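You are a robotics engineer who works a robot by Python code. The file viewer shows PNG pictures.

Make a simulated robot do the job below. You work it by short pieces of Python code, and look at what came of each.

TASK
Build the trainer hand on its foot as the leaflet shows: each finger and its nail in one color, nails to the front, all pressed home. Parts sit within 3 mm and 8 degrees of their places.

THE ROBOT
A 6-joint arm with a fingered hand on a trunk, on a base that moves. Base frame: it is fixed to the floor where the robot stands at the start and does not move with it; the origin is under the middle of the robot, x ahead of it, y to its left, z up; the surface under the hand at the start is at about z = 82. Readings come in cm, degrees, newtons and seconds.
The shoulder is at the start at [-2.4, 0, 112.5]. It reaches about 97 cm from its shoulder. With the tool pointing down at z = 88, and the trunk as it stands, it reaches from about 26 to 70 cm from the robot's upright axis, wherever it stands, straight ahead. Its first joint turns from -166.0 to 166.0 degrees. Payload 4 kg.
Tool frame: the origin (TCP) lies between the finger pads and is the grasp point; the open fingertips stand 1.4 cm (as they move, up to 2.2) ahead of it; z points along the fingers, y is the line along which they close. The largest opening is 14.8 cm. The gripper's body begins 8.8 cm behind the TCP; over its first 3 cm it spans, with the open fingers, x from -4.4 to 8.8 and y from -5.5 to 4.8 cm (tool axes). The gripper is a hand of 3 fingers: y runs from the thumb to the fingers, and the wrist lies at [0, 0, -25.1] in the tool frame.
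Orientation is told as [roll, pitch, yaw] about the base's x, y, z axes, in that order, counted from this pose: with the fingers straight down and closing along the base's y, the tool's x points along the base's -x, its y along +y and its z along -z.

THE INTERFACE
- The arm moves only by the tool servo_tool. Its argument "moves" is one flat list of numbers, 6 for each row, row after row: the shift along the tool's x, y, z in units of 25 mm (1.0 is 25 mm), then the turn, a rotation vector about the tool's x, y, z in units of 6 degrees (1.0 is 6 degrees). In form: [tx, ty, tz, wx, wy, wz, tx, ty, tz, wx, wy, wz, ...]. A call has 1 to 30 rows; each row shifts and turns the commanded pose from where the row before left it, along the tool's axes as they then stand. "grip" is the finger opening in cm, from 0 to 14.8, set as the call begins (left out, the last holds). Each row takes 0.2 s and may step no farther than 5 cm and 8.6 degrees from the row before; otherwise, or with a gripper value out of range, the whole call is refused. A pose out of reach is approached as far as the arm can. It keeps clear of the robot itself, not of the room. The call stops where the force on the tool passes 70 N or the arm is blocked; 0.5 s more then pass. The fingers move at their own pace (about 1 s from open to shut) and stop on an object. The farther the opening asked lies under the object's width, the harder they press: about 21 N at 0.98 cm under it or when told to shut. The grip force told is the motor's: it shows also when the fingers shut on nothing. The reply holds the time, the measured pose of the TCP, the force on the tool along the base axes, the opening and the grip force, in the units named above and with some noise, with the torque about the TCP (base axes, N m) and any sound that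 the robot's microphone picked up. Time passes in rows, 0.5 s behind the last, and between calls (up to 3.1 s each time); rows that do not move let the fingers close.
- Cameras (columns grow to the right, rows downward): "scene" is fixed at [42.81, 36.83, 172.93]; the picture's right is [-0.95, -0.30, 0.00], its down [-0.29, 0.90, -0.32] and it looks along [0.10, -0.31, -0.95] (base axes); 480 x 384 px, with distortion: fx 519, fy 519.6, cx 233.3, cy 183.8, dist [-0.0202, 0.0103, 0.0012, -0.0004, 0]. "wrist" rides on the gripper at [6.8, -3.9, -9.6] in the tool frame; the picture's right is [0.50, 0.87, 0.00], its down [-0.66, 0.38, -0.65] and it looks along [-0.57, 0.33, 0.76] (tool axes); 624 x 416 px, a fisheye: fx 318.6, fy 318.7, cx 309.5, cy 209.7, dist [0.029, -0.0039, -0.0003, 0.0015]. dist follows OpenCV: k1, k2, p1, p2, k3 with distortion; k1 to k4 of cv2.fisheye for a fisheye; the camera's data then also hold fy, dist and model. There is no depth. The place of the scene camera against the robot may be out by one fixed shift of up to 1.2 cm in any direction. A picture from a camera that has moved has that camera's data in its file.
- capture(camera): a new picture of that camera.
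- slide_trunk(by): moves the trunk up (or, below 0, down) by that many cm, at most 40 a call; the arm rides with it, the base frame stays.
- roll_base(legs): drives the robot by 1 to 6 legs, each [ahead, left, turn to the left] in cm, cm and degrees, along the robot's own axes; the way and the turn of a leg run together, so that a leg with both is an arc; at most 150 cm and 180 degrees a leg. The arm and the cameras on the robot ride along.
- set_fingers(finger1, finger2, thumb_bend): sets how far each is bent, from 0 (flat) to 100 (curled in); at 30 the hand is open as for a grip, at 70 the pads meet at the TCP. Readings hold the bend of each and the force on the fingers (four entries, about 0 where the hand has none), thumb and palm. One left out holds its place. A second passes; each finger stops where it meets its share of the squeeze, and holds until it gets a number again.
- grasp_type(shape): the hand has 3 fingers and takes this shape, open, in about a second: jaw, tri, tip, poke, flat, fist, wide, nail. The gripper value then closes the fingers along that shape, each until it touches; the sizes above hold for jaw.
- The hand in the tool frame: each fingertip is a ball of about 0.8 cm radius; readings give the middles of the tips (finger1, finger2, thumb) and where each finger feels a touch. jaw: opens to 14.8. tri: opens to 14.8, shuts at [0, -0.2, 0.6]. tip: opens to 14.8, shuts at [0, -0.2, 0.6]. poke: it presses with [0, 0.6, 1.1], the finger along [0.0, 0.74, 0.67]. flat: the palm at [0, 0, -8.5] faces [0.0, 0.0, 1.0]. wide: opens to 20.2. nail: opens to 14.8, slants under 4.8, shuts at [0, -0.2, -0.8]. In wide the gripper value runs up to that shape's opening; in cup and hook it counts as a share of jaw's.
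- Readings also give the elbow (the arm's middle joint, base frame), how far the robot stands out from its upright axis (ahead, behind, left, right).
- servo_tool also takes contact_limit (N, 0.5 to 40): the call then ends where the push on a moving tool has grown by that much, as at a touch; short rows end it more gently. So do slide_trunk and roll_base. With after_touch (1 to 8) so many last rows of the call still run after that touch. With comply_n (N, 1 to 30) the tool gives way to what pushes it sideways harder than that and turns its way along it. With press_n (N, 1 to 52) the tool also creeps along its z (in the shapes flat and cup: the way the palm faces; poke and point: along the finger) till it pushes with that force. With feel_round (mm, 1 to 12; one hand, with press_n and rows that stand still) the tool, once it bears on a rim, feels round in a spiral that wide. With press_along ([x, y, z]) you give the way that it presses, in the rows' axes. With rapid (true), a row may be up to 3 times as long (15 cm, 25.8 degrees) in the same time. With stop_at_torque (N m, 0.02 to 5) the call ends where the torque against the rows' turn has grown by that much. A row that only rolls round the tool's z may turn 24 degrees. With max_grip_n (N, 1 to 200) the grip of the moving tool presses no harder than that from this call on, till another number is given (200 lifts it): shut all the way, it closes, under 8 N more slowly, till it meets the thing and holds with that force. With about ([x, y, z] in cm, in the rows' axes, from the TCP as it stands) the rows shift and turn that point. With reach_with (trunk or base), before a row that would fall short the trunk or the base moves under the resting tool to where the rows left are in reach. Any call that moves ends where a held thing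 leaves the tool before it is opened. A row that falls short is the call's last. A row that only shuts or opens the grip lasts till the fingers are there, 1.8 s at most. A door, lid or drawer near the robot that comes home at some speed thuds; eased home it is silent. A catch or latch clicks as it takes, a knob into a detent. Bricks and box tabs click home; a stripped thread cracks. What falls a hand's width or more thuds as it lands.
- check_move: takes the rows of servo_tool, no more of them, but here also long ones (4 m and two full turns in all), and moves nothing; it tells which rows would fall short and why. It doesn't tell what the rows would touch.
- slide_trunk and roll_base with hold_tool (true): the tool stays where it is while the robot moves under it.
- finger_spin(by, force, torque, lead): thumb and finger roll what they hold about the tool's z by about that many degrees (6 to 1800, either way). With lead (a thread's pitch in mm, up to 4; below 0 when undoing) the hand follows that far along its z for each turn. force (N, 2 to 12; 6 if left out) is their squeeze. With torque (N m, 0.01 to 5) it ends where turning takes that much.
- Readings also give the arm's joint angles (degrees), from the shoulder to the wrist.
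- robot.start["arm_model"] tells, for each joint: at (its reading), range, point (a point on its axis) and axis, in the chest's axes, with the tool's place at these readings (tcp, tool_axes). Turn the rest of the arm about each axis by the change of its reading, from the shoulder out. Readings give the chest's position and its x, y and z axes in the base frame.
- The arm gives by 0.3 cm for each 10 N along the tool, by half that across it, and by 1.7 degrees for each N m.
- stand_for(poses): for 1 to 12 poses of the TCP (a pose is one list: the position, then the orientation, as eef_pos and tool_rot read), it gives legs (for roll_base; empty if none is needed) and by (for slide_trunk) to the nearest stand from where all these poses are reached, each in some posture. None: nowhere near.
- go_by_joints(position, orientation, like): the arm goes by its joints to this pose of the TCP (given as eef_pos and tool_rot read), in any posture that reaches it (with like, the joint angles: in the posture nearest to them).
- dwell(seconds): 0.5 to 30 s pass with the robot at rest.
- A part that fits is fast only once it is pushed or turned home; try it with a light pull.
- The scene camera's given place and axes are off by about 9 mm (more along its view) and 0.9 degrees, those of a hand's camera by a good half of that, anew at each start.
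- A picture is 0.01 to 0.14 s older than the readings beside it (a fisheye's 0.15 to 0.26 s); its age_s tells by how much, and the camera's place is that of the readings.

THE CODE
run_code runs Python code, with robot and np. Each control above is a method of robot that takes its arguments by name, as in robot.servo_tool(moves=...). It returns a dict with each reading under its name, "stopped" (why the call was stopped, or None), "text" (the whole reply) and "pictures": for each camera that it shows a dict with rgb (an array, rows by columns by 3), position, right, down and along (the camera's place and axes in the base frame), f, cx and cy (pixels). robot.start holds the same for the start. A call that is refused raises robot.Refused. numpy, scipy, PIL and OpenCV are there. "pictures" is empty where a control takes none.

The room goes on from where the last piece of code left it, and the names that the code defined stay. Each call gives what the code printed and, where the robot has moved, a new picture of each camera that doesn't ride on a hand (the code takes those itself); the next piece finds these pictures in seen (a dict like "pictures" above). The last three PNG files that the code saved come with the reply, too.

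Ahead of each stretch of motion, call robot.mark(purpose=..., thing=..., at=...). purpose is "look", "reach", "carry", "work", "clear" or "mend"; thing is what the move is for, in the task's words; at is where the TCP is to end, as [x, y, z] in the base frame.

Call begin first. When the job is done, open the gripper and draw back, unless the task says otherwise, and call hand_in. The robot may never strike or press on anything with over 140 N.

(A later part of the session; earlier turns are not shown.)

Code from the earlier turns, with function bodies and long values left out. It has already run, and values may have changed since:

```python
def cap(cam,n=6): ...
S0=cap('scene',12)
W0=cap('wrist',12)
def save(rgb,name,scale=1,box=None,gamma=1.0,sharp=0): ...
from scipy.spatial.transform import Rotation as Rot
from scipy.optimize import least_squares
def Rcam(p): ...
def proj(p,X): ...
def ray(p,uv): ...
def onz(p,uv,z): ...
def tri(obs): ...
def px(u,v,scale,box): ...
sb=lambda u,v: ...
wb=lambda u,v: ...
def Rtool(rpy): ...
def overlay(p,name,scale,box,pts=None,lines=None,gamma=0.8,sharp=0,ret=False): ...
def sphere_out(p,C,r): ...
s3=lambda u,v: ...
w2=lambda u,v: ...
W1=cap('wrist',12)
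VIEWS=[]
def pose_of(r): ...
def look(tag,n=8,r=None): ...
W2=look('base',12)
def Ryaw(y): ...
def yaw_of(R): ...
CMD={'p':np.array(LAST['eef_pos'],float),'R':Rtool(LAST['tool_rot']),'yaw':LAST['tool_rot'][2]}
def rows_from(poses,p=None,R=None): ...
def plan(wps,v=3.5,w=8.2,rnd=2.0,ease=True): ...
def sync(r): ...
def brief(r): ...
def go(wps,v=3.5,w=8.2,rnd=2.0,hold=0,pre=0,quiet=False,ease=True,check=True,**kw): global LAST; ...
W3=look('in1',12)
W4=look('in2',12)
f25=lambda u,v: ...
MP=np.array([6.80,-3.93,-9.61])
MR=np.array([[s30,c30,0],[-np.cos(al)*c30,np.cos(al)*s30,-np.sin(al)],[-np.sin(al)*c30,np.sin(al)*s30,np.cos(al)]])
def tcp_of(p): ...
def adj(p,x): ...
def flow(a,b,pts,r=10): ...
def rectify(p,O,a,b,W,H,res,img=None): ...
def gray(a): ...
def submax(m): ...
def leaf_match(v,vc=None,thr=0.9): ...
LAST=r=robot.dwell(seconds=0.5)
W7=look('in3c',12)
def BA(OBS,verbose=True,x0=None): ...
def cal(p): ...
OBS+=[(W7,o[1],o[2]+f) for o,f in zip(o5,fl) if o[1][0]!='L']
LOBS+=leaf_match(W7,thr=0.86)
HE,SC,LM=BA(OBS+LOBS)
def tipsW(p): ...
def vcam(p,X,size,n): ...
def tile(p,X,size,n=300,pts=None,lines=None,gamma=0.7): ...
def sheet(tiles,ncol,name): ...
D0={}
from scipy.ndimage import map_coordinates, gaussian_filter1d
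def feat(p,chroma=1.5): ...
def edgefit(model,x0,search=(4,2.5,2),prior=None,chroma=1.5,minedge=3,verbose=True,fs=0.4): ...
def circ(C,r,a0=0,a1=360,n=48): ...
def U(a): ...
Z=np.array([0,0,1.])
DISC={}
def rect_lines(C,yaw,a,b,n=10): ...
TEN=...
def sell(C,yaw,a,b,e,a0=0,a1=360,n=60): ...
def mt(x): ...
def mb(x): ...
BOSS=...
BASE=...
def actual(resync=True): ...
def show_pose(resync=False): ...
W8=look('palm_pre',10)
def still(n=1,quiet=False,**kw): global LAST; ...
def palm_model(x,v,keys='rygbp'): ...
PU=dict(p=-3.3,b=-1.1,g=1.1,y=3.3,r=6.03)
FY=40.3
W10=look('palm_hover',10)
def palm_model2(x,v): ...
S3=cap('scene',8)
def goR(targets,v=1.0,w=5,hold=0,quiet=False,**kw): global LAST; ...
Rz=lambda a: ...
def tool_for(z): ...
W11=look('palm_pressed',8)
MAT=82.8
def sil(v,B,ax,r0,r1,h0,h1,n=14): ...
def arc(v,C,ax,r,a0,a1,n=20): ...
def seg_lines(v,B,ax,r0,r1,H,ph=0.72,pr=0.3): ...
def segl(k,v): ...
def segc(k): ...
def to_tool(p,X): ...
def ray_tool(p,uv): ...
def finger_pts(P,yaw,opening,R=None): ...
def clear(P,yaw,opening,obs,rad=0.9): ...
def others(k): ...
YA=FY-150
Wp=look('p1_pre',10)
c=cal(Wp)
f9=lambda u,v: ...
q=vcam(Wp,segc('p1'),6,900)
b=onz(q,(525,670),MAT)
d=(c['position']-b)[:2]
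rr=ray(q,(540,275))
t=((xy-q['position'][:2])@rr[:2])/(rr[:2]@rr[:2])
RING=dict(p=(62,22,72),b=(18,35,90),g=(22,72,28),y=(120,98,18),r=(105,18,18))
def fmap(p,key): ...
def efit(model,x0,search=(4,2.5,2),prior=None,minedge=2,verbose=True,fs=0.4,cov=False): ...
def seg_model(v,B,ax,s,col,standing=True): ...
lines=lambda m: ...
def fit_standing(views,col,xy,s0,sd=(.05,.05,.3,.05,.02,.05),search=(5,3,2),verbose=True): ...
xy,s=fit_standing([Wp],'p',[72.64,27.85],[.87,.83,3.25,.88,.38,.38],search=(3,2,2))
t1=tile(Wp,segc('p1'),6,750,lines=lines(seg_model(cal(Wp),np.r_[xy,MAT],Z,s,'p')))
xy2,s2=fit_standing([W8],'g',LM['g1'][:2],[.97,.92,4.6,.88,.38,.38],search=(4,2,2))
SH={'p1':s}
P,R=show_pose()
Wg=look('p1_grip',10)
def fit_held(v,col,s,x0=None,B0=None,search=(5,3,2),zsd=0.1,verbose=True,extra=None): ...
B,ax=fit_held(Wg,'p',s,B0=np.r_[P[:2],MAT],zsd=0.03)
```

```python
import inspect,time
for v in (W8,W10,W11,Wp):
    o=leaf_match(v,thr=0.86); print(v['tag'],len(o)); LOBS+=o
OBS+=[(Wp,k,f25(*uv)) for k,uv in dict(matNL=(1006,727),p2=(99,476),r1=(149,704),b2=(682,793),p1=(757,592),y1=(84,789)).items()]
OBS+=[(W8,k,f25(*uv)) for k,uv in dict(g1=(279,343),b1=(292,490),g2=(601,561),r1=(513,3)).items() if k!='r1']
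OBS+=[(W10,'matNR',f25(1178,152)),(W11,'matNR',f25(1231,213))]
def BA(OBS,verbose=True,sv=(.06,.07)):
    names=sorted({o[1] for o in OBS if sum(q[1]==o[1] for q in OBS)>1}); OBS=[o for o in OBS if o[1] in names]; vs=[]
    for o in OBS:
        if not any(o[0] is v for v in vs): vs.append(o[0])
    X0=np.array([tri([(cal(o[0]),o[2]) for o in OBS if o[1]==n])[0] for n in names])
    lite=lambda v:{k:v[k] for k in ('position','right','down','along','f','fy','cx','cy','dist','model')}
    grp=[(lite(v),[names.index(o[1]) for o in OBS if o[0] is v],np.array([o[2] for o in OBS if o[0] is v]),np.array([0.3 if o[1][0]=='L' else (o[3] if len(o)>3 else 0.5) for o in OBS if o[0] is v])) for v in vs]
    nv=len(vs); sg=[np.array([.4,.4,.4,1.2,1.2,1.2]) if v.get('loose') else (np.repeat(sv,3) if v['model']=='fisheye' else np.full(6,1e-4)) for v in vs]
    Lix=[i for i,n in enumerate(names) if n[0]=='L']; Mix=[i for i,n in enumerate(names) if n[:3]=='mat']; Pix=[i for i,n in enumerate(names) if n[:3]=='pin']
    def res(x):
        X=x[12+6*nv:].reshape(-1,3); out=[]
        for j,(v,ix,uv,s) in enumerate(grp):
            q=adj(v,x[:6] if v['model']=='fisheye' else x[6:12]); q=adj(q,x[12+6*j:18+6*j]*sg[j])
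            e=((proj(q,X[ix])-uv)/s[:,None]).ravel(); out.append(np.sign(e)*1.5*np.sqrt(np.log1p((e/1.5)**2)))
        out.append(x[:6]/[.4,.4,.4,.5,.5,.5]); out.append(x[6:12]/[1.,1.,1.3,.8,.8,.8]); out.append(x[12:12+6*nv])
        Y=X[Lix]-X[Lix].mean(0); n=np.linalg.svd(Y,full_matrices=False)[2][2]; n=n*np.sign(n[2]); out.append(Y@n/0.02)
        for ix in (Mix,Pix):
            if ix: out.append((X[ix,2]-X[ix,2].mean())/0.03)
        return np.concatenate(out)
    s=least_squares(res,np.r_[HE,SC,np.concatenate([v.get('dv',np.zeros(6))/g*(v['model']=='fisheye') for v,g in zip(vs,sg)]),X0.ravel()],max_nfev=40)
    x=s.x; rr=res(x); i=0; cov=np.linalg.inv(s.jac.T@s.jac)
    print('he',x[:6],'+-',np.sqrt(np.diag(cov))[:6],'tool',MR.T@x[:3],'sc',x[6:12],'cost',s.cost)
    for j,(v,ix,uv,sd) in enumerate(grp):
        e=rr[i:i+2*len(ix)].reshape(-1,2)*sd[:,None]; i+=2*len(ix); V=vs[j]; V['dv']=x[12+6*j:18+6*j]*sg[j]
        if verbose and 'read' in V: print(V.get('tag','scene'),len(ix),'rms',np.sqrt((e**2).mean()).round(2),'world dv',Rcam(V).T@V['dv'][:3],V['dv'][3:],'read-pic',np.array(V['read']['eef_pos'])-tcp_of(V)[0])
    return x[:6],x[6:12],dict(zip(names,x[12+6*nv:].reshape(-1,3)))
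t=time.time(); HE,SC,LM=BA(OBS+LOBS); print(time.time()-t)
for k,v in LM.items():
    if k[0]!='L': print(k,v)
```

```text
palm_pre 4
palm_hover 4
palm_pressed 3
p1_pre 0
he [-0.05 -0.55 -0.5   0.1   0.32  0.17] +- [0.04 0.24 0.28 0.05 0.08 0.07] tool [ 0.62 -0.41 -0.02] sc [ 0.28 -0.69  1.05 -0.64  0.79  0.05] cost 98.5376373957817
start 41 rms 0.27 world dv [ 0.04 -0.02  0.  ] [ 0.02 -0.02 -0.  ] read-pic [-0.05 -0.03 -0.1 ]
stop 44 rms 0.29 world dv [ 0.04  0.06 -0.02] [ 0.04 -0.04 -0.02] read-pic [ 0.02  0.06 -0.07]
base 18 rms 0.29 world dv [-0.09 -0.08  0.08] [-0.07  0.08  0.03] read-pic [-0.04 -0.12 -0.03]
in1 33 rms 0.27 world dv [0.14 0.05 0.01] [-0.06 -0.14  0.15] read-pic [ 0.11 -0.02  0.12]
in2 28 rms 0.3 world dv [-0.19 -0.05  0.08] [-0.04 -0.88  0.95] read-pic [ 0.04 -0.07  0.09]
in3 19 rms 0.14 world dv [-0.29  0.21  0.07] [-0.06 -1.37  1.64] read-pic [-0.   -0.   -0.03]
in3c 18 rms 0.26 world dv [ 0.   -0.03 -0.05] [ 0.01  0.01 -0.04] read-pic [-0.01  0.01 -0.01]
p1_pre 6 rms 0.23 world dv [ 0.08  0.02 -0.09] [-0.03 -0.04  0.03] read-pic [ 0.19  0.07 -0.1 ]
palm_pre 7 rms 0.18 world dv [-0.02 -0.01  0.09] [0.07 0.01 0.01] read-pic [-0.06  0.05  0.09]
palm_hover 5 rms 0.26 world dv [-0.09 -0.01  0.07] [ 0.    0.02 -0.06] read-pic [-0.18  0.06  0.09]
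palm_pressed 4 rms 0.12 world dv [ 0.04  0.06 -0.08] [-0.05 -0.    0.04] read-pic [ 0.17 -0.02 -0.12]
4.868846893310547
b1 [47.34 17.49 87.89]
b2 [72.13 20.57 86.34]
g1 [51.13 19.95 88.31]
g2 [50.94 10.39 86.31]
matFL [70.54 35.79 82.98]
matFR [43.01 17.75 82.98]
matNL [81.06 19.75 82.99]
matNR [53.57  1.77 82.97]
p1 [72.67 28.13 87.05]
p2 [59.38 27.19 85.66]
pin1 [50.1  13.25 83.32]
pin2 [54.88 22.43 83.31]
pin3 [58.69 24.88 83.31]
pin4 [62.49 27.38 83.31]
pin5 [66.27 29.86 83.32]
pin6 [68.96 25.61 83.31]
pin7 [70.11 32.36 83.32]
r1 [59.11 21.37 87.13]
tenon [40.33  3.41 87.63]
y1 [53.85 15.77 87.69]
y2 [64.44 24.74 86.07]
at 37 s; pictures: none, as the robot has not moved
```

```python
MAT=82.98
def fuse(p):
    """average the picture's pose with the pose reading (independent noise)"""
    if 'read' not in p or p.get('fused') or 'dv' in p: return p
    P,R=tcp_of(p); Pr,Rr=pose_of(p['read']); Pm=(P+Pr)/2; Rm=R@Rot.from_rotvec(Rot.from_matrix(R.T@Rr).as_rotvec()*.4).as_matrix()
    p['position']=Pm+Rm@MP; p['right'],p['down'],p['along']=MR@Rm.T; p['fused']=True; return p
def look(tag,n=8,r=None):
    p=cap('wrist',n); p['tag']=tag; p['read']={k:v for k,v in (r or LAST).items() if k not in('pictures','text')}
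    fuse(p); VIEWS.append(p); return p
def actual(resync=True):
    p=dict(robot.capture(camera='wrist')['pictures']['wrist']); p['read']=LAST; fuse(p); P,R=tcp_of(p)
    if resync: setcmd(P,R)
    return P,R
def setcmd(P,R):
    y=yaw_of(R)[2]; CMD['p'],CMD['R']=np.array(P,float),R.copy(); CMD['yaw']=y+360*round((CMD['yaw']-y)/360)
fuse(Wg)
cv_={t:cal(v) for t,v in dict(S0=S0,W0=W0,W1=W1,W2=W2,W3=W3,W4=W4,W7=W7,W8=W8).items()}
for k in DISC:
    vs=['S0','W3','W4','W7','W8']+(['W0','W1'] if k in 'pbg' else [])+(['W2'] if k in 'ryg' else [])
    DISC[k]=edgefit(lambda x:[(cv_[t],circ(x[:3],x[3])) for t in vs],DISC[k],search=(2.5,2,1.5),chroma=2.5)
TEN=edgefit(lambda x:[(cv_[t],L) for t in ('S0','W0','W1','W3') for L in rect_lines(x[:3],x[3],x[4],x[5])],TEN,search=(3,2,1.5),chroma=1)
BOSS=edgefit(lambda x:[(cv_[t],circ(x[:3],x[3],a-70,a+70)) for t,a in (('S0',85),('W0',-118),('W1',-125),('W3',68),('W7',38))],BOSS,minedge=1,chroma=1)
BASE=edgefit(lambda x:[(cv_[t],circ(x[:3],x[3],a+110,a+250)) for t,a in (('S0',85),('W0',-118),('W1',-125),('W3',68),('W7',38))],BASE,minedge=3,chroma=1)
S4=cap('scene',10); cs=cal(S4); c=cal(W11)
x=edgefit(lambda x:palm_model(np.r_[x,0,0],cs)+palm_model(np.r_[x,0,0],c),[40.3,3.4,3.4,FY],chroma=2.5,search=(2.5,2,2))
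x=edgefit(lambda x:palm_model(np.r_[x[:2],3.35,x[2],0,0],cs),[40.3,3.4,FY],chroma=2.5,search=(2.5,2,2))
edgefit(lambda x:[(cs,circ(np.r_[x,BASE[2]],BASE[3],-80,10)),(cs,circ(np.r_[x,BASE[2]],BASE[3],140,200))],BASE[:2],chroma=1)
xy,s=fit_standing([Wp],'p',xy,s,search=(3,2,2)); SH['p1']=s
P,R=tcp_of(Wg); B,ax=fit_held(Wg,'p',s,B0=np.r_[P[:2],MAT],zsd=0.03); print('in tool',to_tool(Wg,B),R.T@ax)
overlay(cs,'a.png',10,(265,130,355,235),None,[m[1] for m in palm_model(np.r_[x[:2],3.35,x[2],0,0],cs)]+[circ(BASE[:3],BASE[3])],gamma=0.6)
```

```text
fit [54.89 11.47 92.75  0.86] n 332 med|e| 0.29
fit [56.85 12.36 93.27  0.9 ] n 334 med|e| 0.26
fit [58.86 13.29 93.67  0.96] n 378 med|e| 0.30
fit [60.87 14.2  93.24  0.95] n 287 med|e| 0.30
fit [63.33 15.3  88.37  1.06] n 287 med|e| 0.25
fit [40.29  3.41 87.79 40.55  1.18  0.59] n 160 med|e| 0.12
fit [40.28  3.39 86.32  2.19] n 239 med|e| 0.14
fit [40.29  3.39 83.56  5.96] n 240 med|e| 0.12
fit [40.28  3.42  3.21 40.26] n 478 med|e| 0.34
fit [40.32  3.46 40.49] n 240 med|e| 0.20
fit [40.29  3.4 ] n 96 med|e| 0.12
fit [72.68 28.01  0.85  0.81  3.26  0.81  0.36  0.54] n 103/104 med|e| 0.18
fit [72.67 27.86 85.23  0.21 -0.62] n 89/90 med|e| 0.19
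in tool [0.14 0.   2.62] [-0.  0. -1.]
at 37 s; pictures: a.png
```

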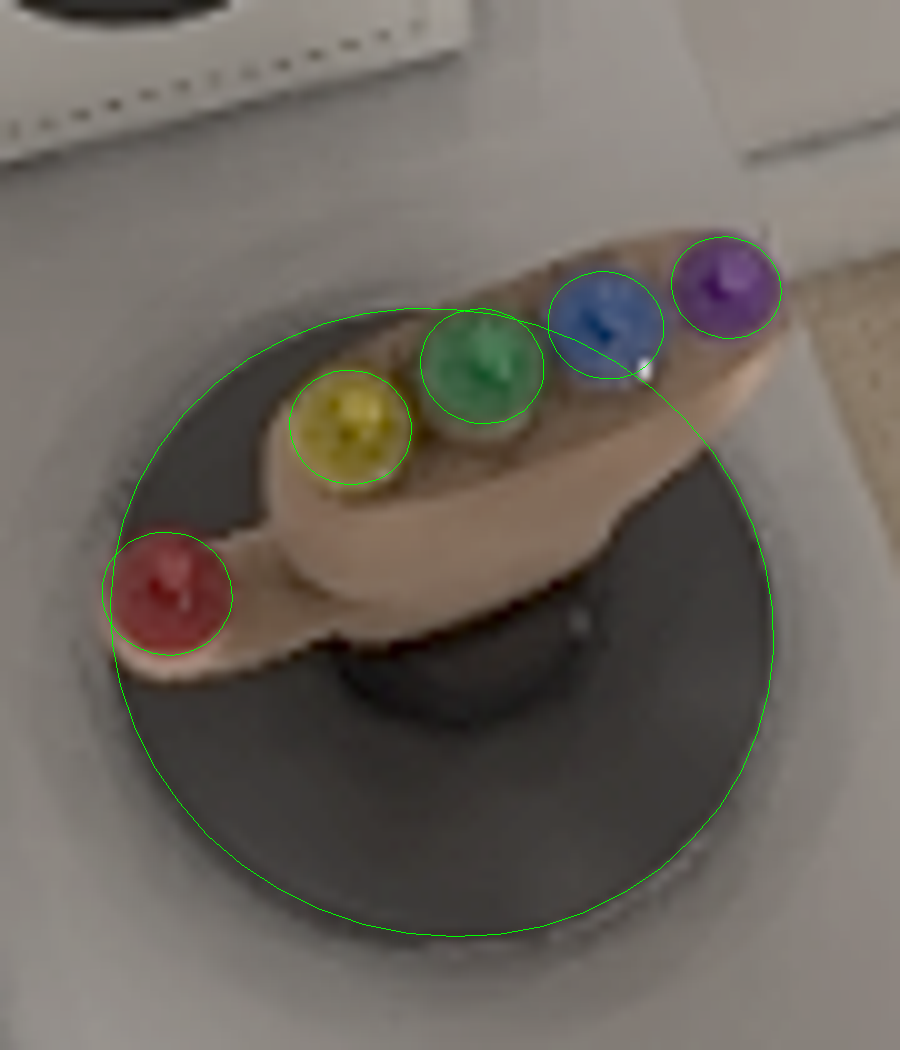

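```python
FC=np.array([40.29,3.41,0]); FY=40.4; PU['r']=6.0; YA=FY-150; YB=FY-90
SEAT={k:DISC[k][2]+3.25 for k in DISC}; TOPZ=dict(SEAT)
def seat(k): return FC+U(FY)*PU[k]+Z*TOPZ[k]
P,R=actual(); offB=np.array([0.18,0.02,2.62])
Hv=seat('p')+Z*1.3-Ryaw(YA)@offB
robot.mark(purpose='carry',thing='purple lower finger piece',at=(Hv-Z*1.3).tolist())
r=go([(P+Z*3.5,YA),(np.array([54,15,100.]),YA),(Hv+Z*2.2,YA),(Hv,YA)],v=4,rnd=2.5,hold=2)
Wh=look('p1_hover',10); P,R=tcp_of(Wh); print(P,Hv)
B,ax=fit_held(Wh,'p',s,B0=P+R@offB,zsd=0.05); print('in tool',to_tool(Wh,B),R.T@ax)
c=cal(Wh)
tl=[circ(seat(k),DISC[k][3]) for k in 'rygbp']+[circ(seat(k)+Z*.8,.35) for k in 'rygbp']
overlay(c,'a.png',2.5,(0,0,624,416),tipsW(Wh),tl+[circ(BASE[:3],BASE[3])])
overlay(c,'b.png',7,(240,90,400,270),None,lines(seg_model(c,B,ax,s,'p'))+tl,sharp=1)
```

```text
{'stopped': None, 'clock': 40.9, 'eef_pos': [37.86, 1.3, 100.02], 'tool_rot': [0.2, -0.2, -109.4], 'contact_force': [0.1, -0.7, -0.2], 'ft_torque': [0.0, 0.03, -0.01], 'opening': 1.2, 'grasp_force': 6.9, 'bend': [66.0, 68.0, 67.0], 'finger forces': [7.0, 5.8, 0.0, 0.0, 7.4, 0.0], 'fingertips': [[1.38, 0.78, 0.57], [-0.95, 0.63, 0.62], [0.02, -1.48, 0.56]], 'joint angles': [57.1, 16.3, 0.0, 113.3, 8.8, 46.4, -47.6]}
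   > mean force: [0.15, 0.09, -0.03]
   > touch: [[0.89, 0.49, 0.55], [-0.58, 0.33, 0.52], [0.13, -0.78, 0.63]]
   > joints allow a turn about the tool's z of: [220.0, -120.0]
[ 37.9    1.35 100.12] [37.7   1.11 99.92]
fit [37.99  1.39 99.7   0.28  0.18] n 90/90 med|e| 0.30
in tool [0.06 0.06 2.68] [ 0.    0.01 -1.  ]
at 41 s; pictures: scene, a.png, b.png
```

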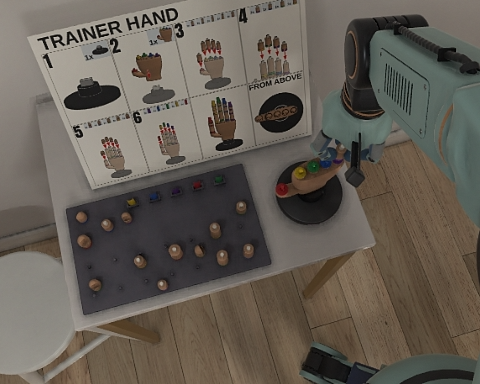

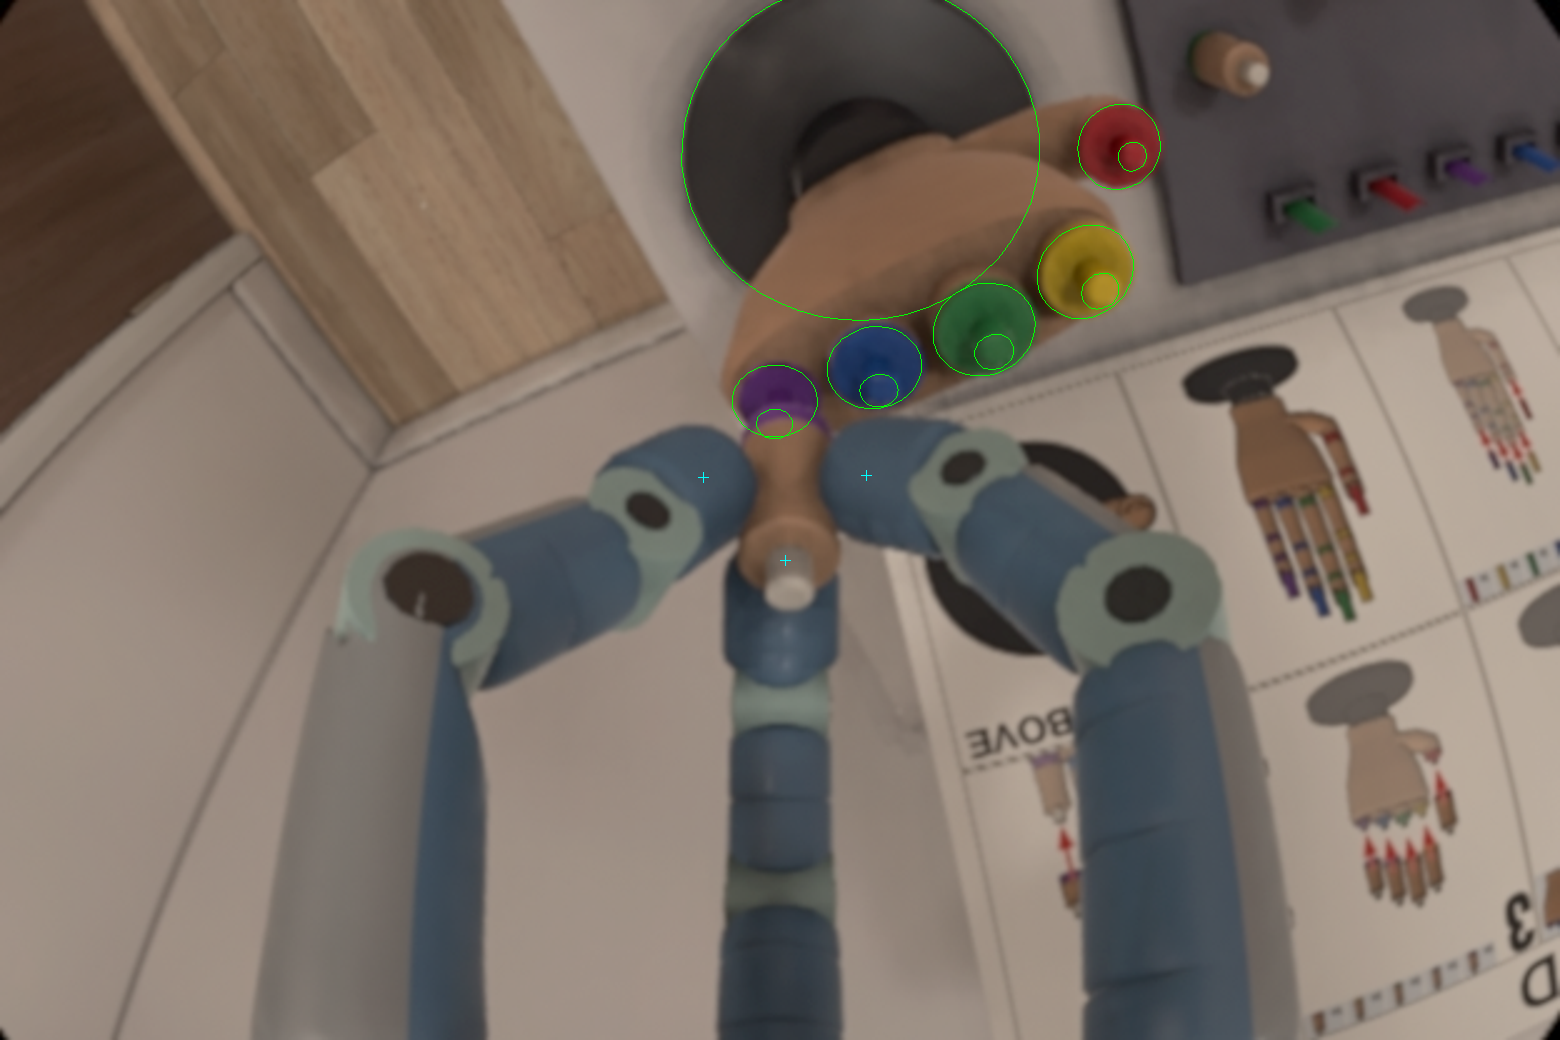

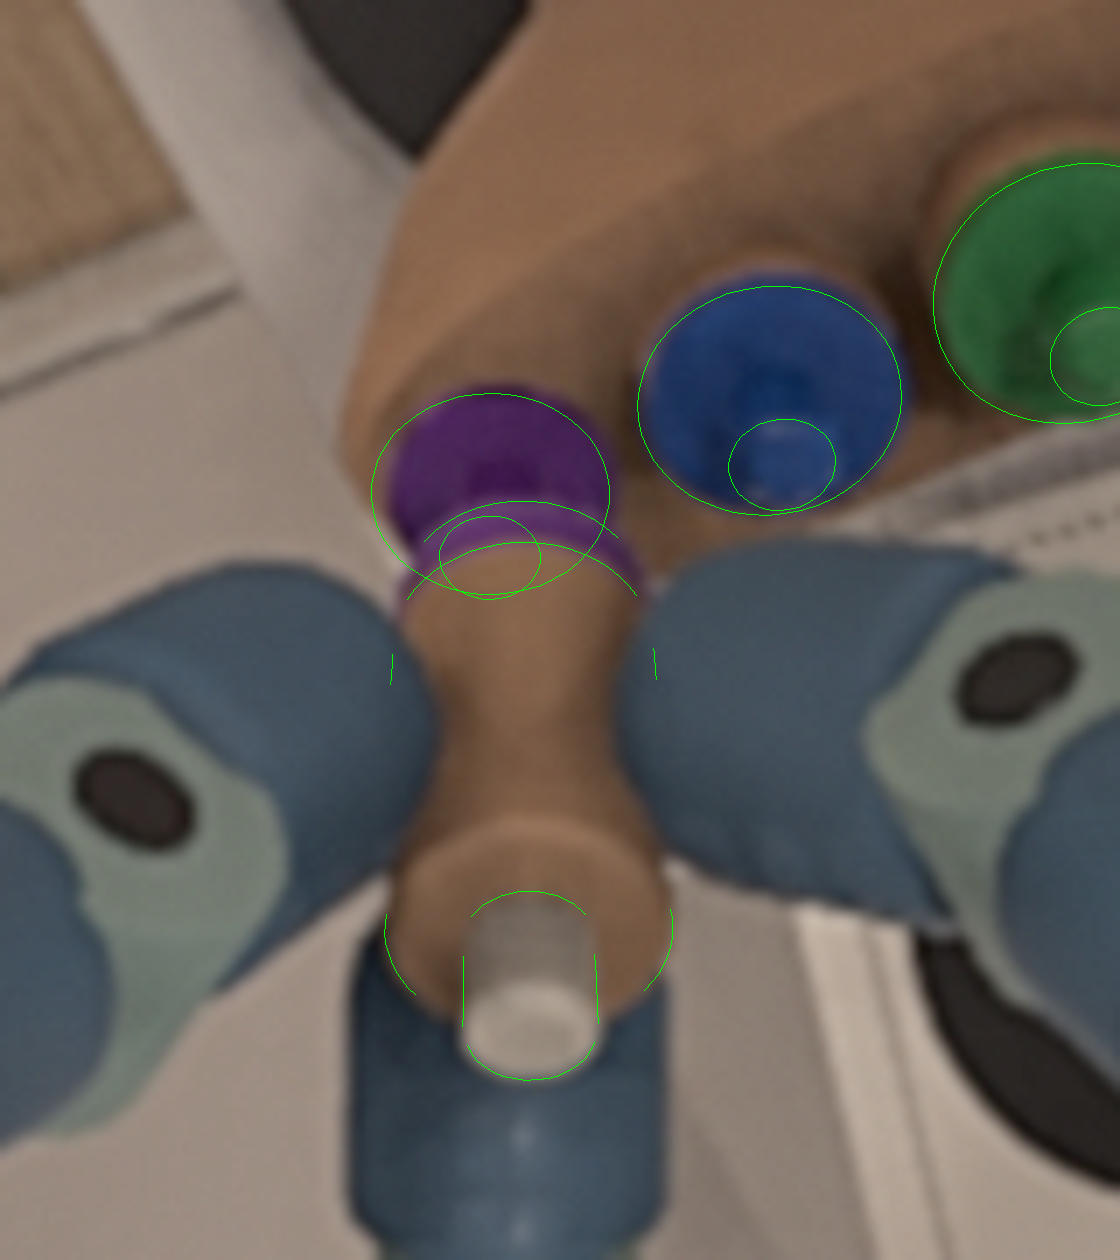

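```python
def disc_model(v,C,r,k,th,arcs=((-70,70),(80,280))):
    o=[]
    for a0,a1 in arcs:
        near=abs((a0+a1)/2)<80
        o.append((v,arc(v,C-Z*(th if near else 0),Z,r,a0,a1,int(abs(a1-a0)/7)),C,None))
    return o
# joint refit of the disc tops with a thickness, from the views on the mat
for k in 'pbgyr':
    vs=['S0','W3','W4','W7']+(['W0','W1'] if k in 'pbg' else [])+(['W2'] if k in 'ryg' else [])+(['W8'] if k in 'ry' else [])
    x=efit(lambda x:[l for t in vs for l in disc_model(cv_[t],x[:3],x[3],k,x[4],((-70,70),(85,140),(220,275)))],np.r_[DISC[k],0.1],search=(2,1.5))
def m(x): return [l for k in 'rygb' for l in disc_model(c,seat(k)+x[:3],DISC[k][3]+x[3],k,x[4],((-70,70),(85,140),(220,275)))]+disc_model(c,seat('p')+x[:3],DISC['p'][3]+x[3],'p',x[4],((-75,75),))
x=efit(m,[0,0,0,0,0.1],search=(3,2,1.5),prior=lambda x:x[:3]/0.1*0.5)
overlay(c,'b.png',6,(270,20,480,200),None,lines(m(x)),sharp=1)
print(B,seat('p')+x[:3])
```

```text
fit [54.9  11.48 92.81  0.82  0.16] n 203/204 med|e| 0.12
fit [56.86 12.37 93.33  0.88  0.16] n 204/204 med|e| 0.15
fit [58.87 13.29 93.72  0.92  0.14] n 232/238 med|e| 0.17
fit [60.88 14.2  93.36  0.91  0.25] n 203/204 med|e| 0.21
fit [63.33 15.31 88.52  1.03  0.27] n 204/204 med|e| 0.16
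fit [ 0.04  0.02  0.02 -0.02  0.17] n 156/157 med|e| 0.26
[37.98  1.38 97.44] [37.81  1.3  96.02]
at 41 s; pictures: b.png
```

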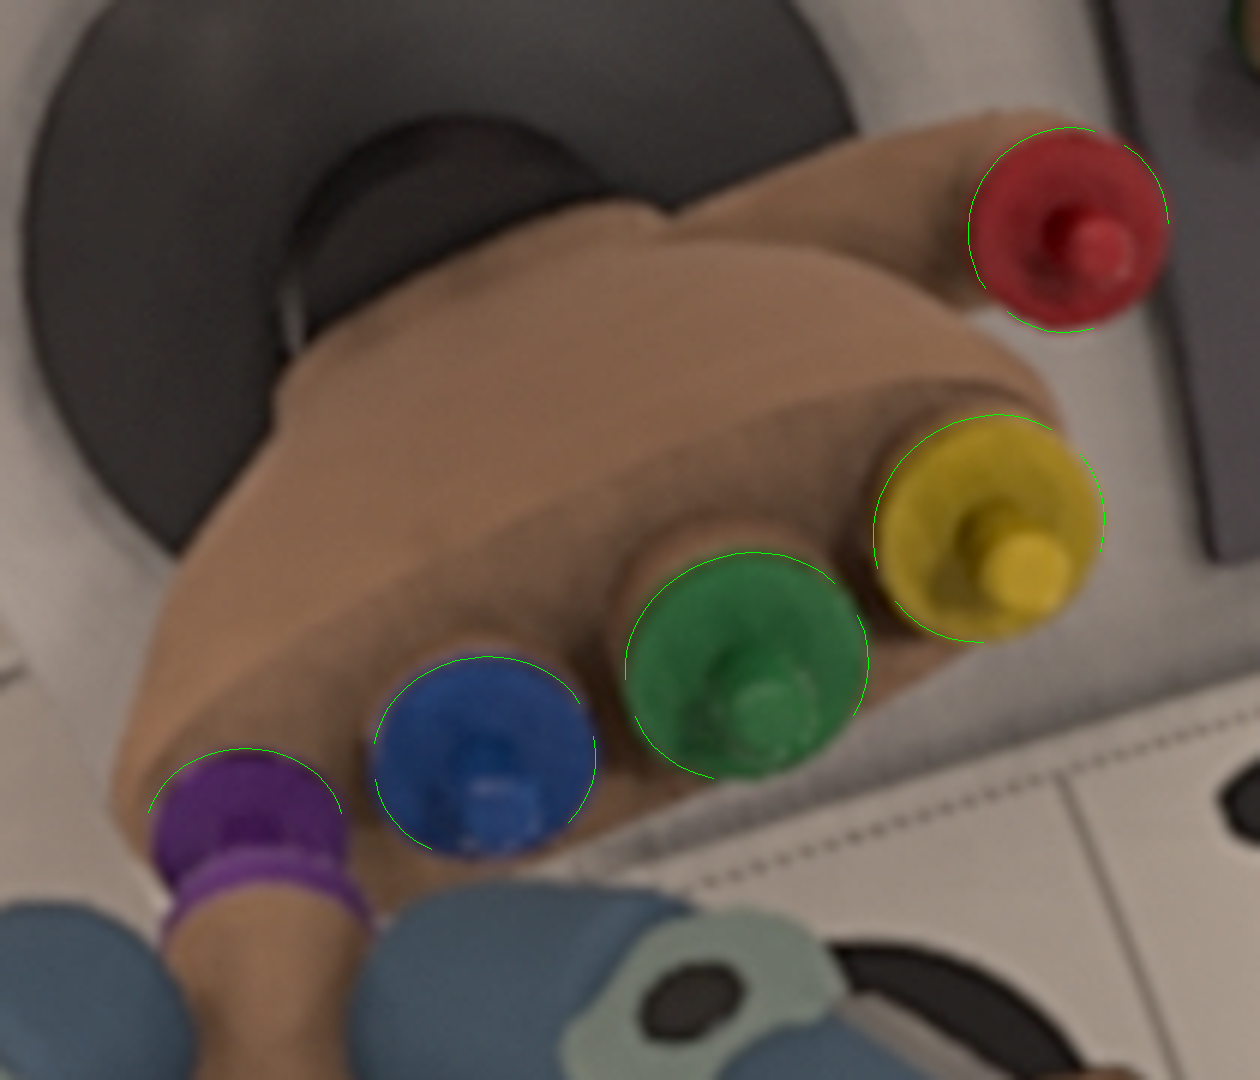

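```python
setcmd(*tcp_of(Wh)); P=CMD['p'].copy(); d=np.array([-0.13,-0.12,0])
r=goR([(P+d-Z*0.35,Ryaw(YA),0.4),(P+d-Z*1.9,Ryaw(YA),0.3)],contact_limit=7)
print('expected home z',P[2]-1.39); show_pose()
```

```text
{'stopped': "stopped in row 7: the force on the tool changed by as much as was asked; the commanded pose now lies on the row's line, as far along as the tool got", 'clock': 42.9, 'eef_pos': [37.67, 1.15, 98.87], 'tool_rot': [-0.2, 0.2, -109.5], 'contact_force': [-0.6, -1.4, -0.1], 'ft_torque': [-0.01, -0.01, -0.03], 'opening': 1.16, 'grasp_force': 9.7, 'bend': [66.0, 68.0, 67.0], 'finger forces': [9.5, 8.4, 0.1, 0.1, 9.3, 0.0], 'fingertips': [[1.32, 0.74, 0.62], [-0.97, 0.51, 0.61], [-0.03, -1.28, 0.61]], 'joint angles': [57.3, 17.9, 0.0, 113.3, 9.1, 45.2, -48.2]}
   > touch: [[0.94, 0.48, 0.5], [-0.51, 0.39, 0.59], [0.06, -0.86, 0.56]]
   > joints allow a turn about the tool's z of: [220.0, -120.0]
   > stopped in row 7: the force on the tool changed by as much as was asked; the commanded pose now lies on the row's line, as far along as the tool got
expected home z 98.73414155777253
tcp [37.67  1.16 98.92] [  -0.15    0.21 -109.52]
at 43 s; pictures: scene
```

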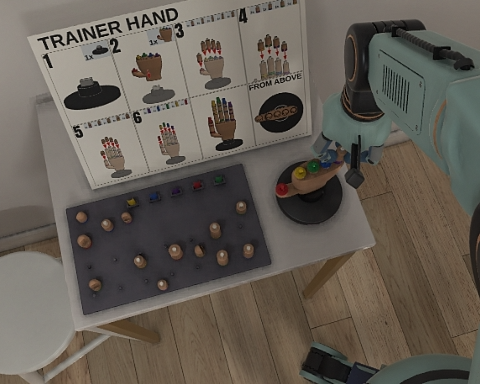

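```python
robot.mark(purpose='work',thing='purple lower finger piece',at=[37.7,1.2,98.7])
r=goR([(CMD['p']-Z*0.7,CMD['R'],0.18)],contact_limit=14)
show_pose()
Wq=look('p1_pressed',8); c=cal(Wq); P,R=tcp_of(Wq)
B,ax=fit_held(Wq,'p',s,B0=P+R@offB,zsd=0.1); print('in tool',to_tool(Wq,B),R.T@ax,B)
overlay(c,'b.png',7,(240,90,400,270),None,None,sharp=1)
```

```text
{'stopped': None, 'clock': 44.0, 'eef_pos': [37.74, 1.13, 98.36], 'tool_rot': [-0.1, 0.1, -109.5], 'contact_force': [0.5, -0.4, 7.2], 'ft_torque': [0.03, -0.01, 0.0], 'opening': 1.16, 'grasp_force': 10.1, 'bend': [66.0, 68.0, 67.0], 'finger forces': [10.8, 8.7, 0.0, 0.0, 10.5, 0.0], 'fingertips': [[1.32, 0.74, 0.62], [-0.97, 0.58, 0.58], [-0.03, -1.28, 0.61]], 'joint angles': [57.3, 18.4, 0.0, 113.4, 9.2, 44.6, -48.4]}
   > touch: [[0.93, 0.52, 0.61], [-0.5, 0.23, 0.66], [0.09, -0.8, 0.56]]
   > joints allow a turn about the tool's z of: [220.0, -120.0]
   > heard: snap
tcp [37.7   1.12 98.37] [  -0.09    0.08 -109.5 ]
fit [37.83  1.07 97.93 -0.32 -1.87] n 87/90 med|e| 0.26
in tool [0.06 0.13 2.69] [-0.03  0.   -1.  ] [37.84  1.14 95.68]
at 44 s; pictures: scene, b.png
```

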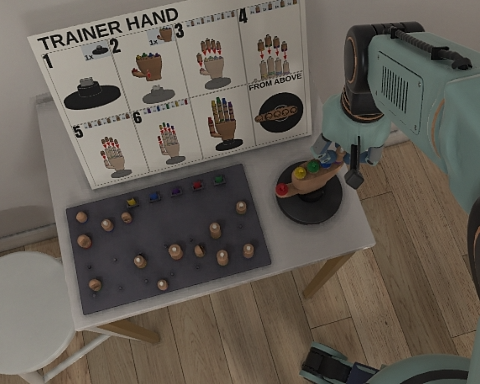

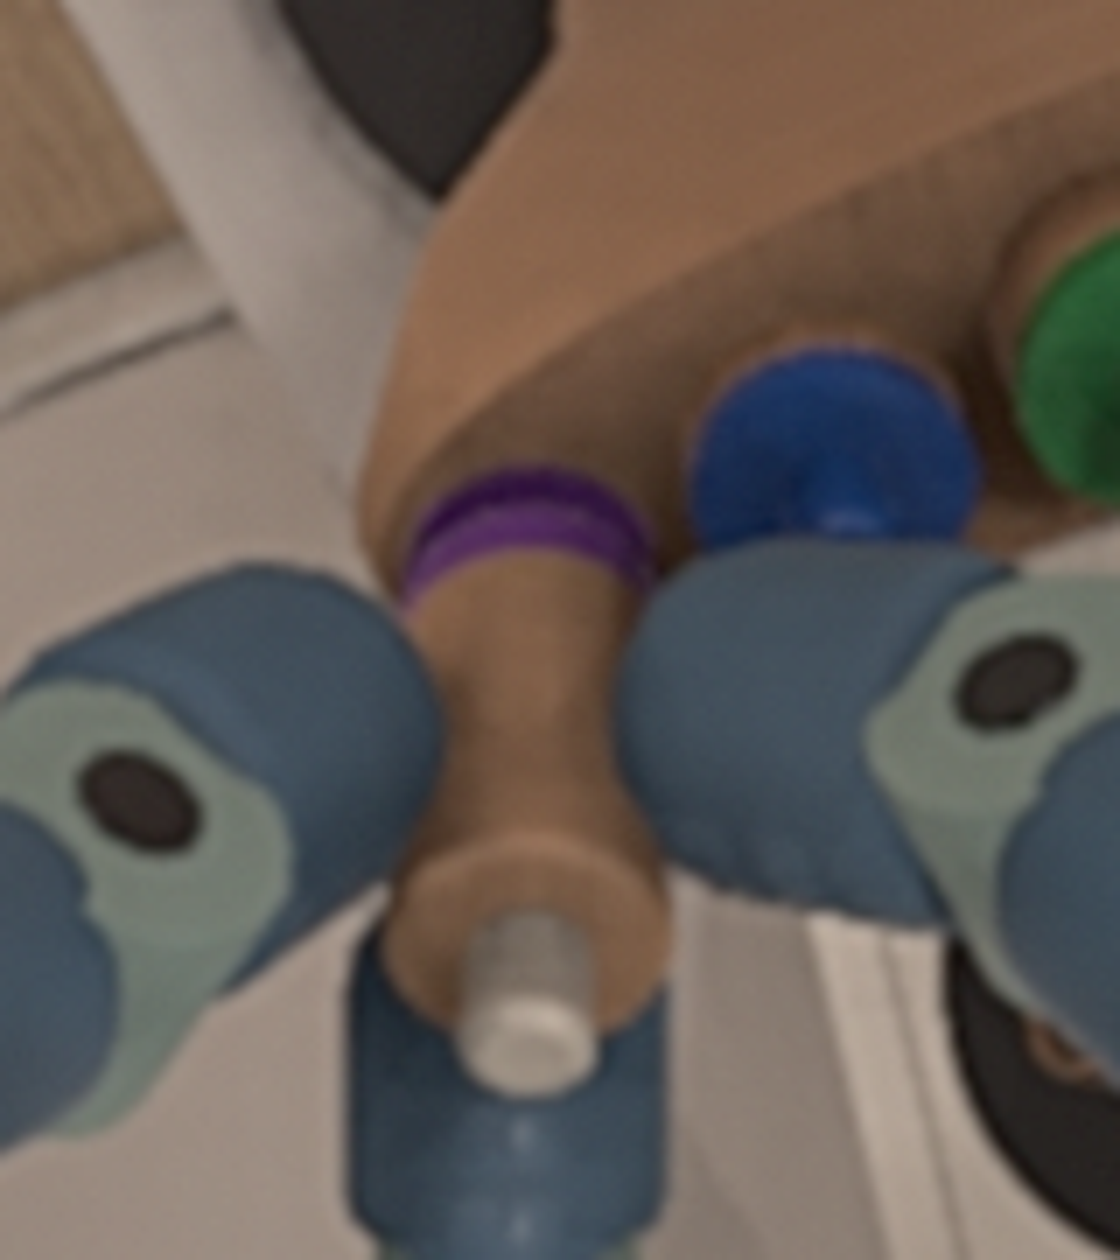

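```python
r=goR([(CMD['p']+Z*0.33,CMD['R'],0.12)],hold=2,contact_limit=10)
show_pose()
```

```text
{'stopped': None, 'clock': 45.1, 'eef_pos': [37.62, 1.1, 98.4], 'tool_rot': [-0.2, 0.2, -109.5], 'contact_force': [2.5, 0.0, 0.8], 'ft_torque': [-0.01, -0.03, 0.0], 'opening': 1.16, 'grasp_force': 9.7, 'bend': [66.0, 68.0, 67.0], 'finger forces': [10.8, 8.4, 0.0, 0.0, 8.4, 0.1], 'fingertips': [[1.32, 0.74, 0.62], [-0.97, 0.58, 0.58], [-0.03, -1.28, 0.61]], 'joint angles': [57.5, 18.3, 0.0, 113.6, 9.3, 44.6, -48.5]}
   > mean force: [2.27, 0.82, 0.39]
   > touch: [[0.9, 0.51, 0.62], [-0.59, 0.42, 0.63], [0.11, -0.8, 0.55]]
   > joints allow a turn about the tool's z of: [220.0, -120.0]
tcp [37.66  1.14 98.42] [  -0.16    0.25 -109.5 ]
at 45 s; pictures: scene
```

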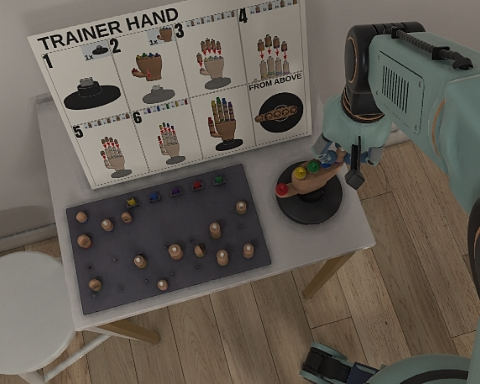

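```python
r=goR([(CMD['p']+Z*0.14,CMD['R'],0.08)],hold=2,contact_limit=4)
show_pose()
```

```text
{'stopped': None, 'clock': 46.1, 'eef_pos': [37.62, 1.06, 98.44], 'tool_rot': [-0.2, 0.2, -109.5], 'contact_force': [2.8, 0.9, -2.2], 'ft_torque': [0.0, -0.05, 0.01], 'opening': 1.1, 'grasp_force': 9.7, 'bend': [66.0, 68.0, 67.0], 'finger forces': [10.4, 7.5, 0.1, 0.0, 8.0, 0.0], 'fingertips': [[1.32, 0.74, 0.62], [-0.97, 0.58, 0.58], [-0.03, -1.28, 0.61]], 'joint angles': [57.5, 18.3, 0.0, 113.4, 9.2, 44.8, -48.5]}
   > mean force: [2.7, 1.37, -2.14]
   > touch: [[0.9, 0.51, 0.64], [-0.39, 0.35, 0.56], [0.17, -0.73, 0.6]]
   > joints allow a turn about the tool's z of: [220.0, -120.0]
tcp [37.66  1.11 98.46] [  -0.19    0.27 -109.51]
at 46 s; pictures: scene
```

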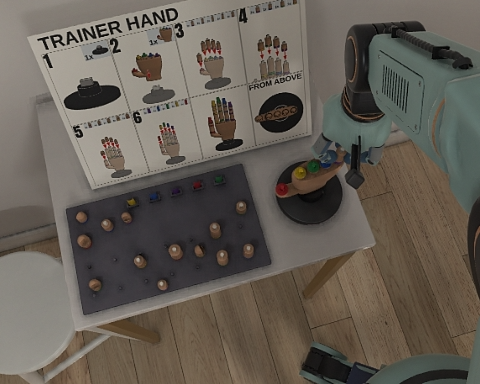

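```python
import re
CMD['p'][:2]=[37.57,1.03]; CMD['p'][2]=98.58
VW=dict(S0=S0,W0=W0,W1=W1,W2=W2,W3=W3,W4=W4,W7=W7,W8=W8,Wp=Wp,Wh=Wh,S3=S3)
vis=dict(y1='W0 W1 W3 W4 W7 S0',g1='W0 W1 W3 W4 W7 W8 S0',b1='W0 W1 W3 W4 W8 S0',r1='W0 W1 W2 W3 W4 Wp S0',g2='W0 W1 W3 W4 Wh S0',y2='W0 W1 W2 W3 S0',b2='W2 W3 W4 Wp S0',p2='W1 W2 W3 Wp S0')
RR=dict(p=.85,b=.9,g=.95,y=.93,r=1.05); XY={}
for k,vs in vis.items():
    r0=RR[k[0]]-(0.05 if k[1]=='2' else 0)
    XY[k],SH[k]=fit_standing([VW[t] for t in vs.split()],k[0],LM[k][:2],[r0,r0-.04,LM[k][2]-MAT-.72,.81,.36,.53],sd=(.01,.01,.3,.005,.003,.005),search=(2.5,2,1.5),verbose=False)
    print(k,XY[k],SH[k],LM[k])
sheet([tile(v,np.r_[XY[k],MAT+SH[k][2]/2+.3],6,375,lines=lines(seg_model(cal(v),np.r_[XY[k],MAT],Z,SH[k],k[0]))) for k,v in (('g1',W8),('y1',W7),('b1',W8),('r1',Wp),('g2',Wh),('y2',W3),('b2',Wp),('p2',Wp))],4,'a.png')
# fingertip pieces: rough places from two views
for k,uv in dict(g3=(630,345),p3=(580,765),b3=(885,750)).items(): print(k,onz(cal(Wp),f25(*uv),84.7),end=' ')
for k,uv in dict(b3=(150,436),r3=(170,605),g3=(246,911),p3=(466,438),y3=(978,672)).items(): D0[k]=onz(cal(S0),sb(*uv),84.3); print(k,D0[k])
ONMAT={k:(XY[k][0],XY[k][1],SH[k][0],MAT+SH[k][2]+.5) for k in XY}; ONMAT.update({k:(v[0],v[1],.9,86.0) for k,v in D0.items()})
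def best_yaw(k,P,pref,opening=3.2,need=0.55):
    c=[(abs(y-pref),y,clear(P,y,opening,others(k))) for y in np.arange(pref-60,pref+61,5)]
    ok=[t for t in c if t[2][0]>=need]
    return (min(ok) if ok else max(c,key=lambda t:t[2][0]))[1:]
def grip_z(k): return MAT+SH[k][2]-min(1.0,SH[k][2]*.36)+0.6
print('b1',best_yaw('b1',np.r_[XY['b1'],grip_z('b1')],YA))
```

```text
y1 [53.86 15.79] [0.91 0.88 4.28 0.81 0.35 0.53] [53.85 15.77 87.69]
g1 [51.11 19.94] [0.93 0.92 4.65 0.81 0.35 0.53] [51.13 19.95 88.31]
b1 [47.32 17.43] [0.85 0.86 4.29 0.81 0.35 0.54] [47.34 17.49 87.89]
r1 [59.08 21.38] [1.03 1.02 3.59 0.81 0.35 0.54] [59.11 21.37 87.13]
g2 [50.9  10.35] [0.88 0.87 2.86 0.81 0.35 0.53] [50.94 10.39 86.31]
y2 [64.44 24.73] [0.87 0.84 2.6  0.81 0.36 0.53] [64.44 24.74 86.07]
b2 [72.22 20.52] [0.81 0.83 2.69 0.81 0.36 0.54] [72.13 20.57 86.34]
p2 [59.41 27.19] [0.79 0.76 2.06 0.81 0.36 0.54] [59.38 27.19 85.66]
g3 [70.21 30.69 84.7 ] p3 [69.51 18.42 84.7 ] b3 [77.03 20.7  84.7 ] b3 [77.26 20.55 84.3 ]
r3 [75.03 24.4  84.3 ]
g3 [70.26 30.77 84.3 ]
p3 [69.62 18.14 84.3 ]
y3 [55.37 19.82 84.3 ]
b1 (np.float64(-84.6), (0.63, 'g1'))
at 46 s; pictures: a.png
```

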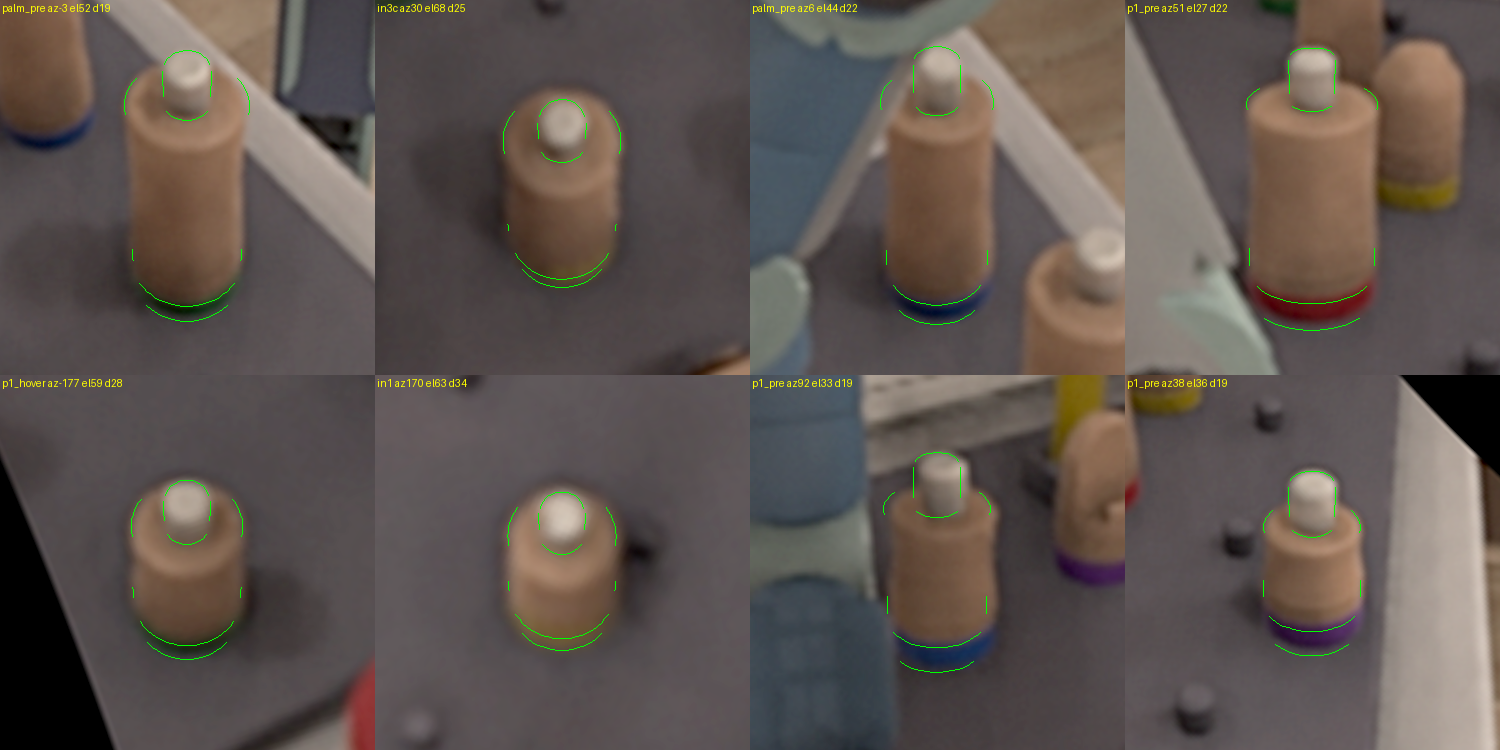

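```python
for k,vs in dict(r1='W2 W3 W4 Wp',p2='W2 W3 Wp',b2='W3 W4 Wp',g1='W3 W4 W7 W8',b1='W3 W4 W8').items():
    cs=[cal(VW[t]) for t in vs.split()]; s0=SH[k].copy(); s0[2]-=.15; s0[5]=.42
    x=efit(lambda x:[l for c in cs for l in seg_model(c,x[:3],Z,x[3:],k[0])],np.r_[XY[k],83.13,s0],search=(2,1.5,1.5),prior=lambda x:(x[3:]-s0)/np.array([.03,.03,.3,.02,.01,.05])*.4)
```

```text
fit [59.1  21.37 83.15  1.03  1.03  3.44  0.79  0.33  0.48] n 377/416 med|e| 0.31
fit [59.41 27.2  83.19  0.8   0.75  1.86  0.82  0.35  0.5 ] n 290/312 med|e| 0.33
fit [72.14 20.57 83.17  0.85  0.83  2.53  0.8   0.35  0.55] n 299/312 med|e| 0.31
fit [51.12 19.94 83.18  0.94  0.92  4.51  0.8   0.32  0.57] n 361/416 med|e| 0.18
fit [47.35 17.44 83.21  0.87  0.86  4.09  0.79  0.33  0.49] n 270/312 med|e| 0.23
at 46 s; pictures: none, as the robot has not moved
```

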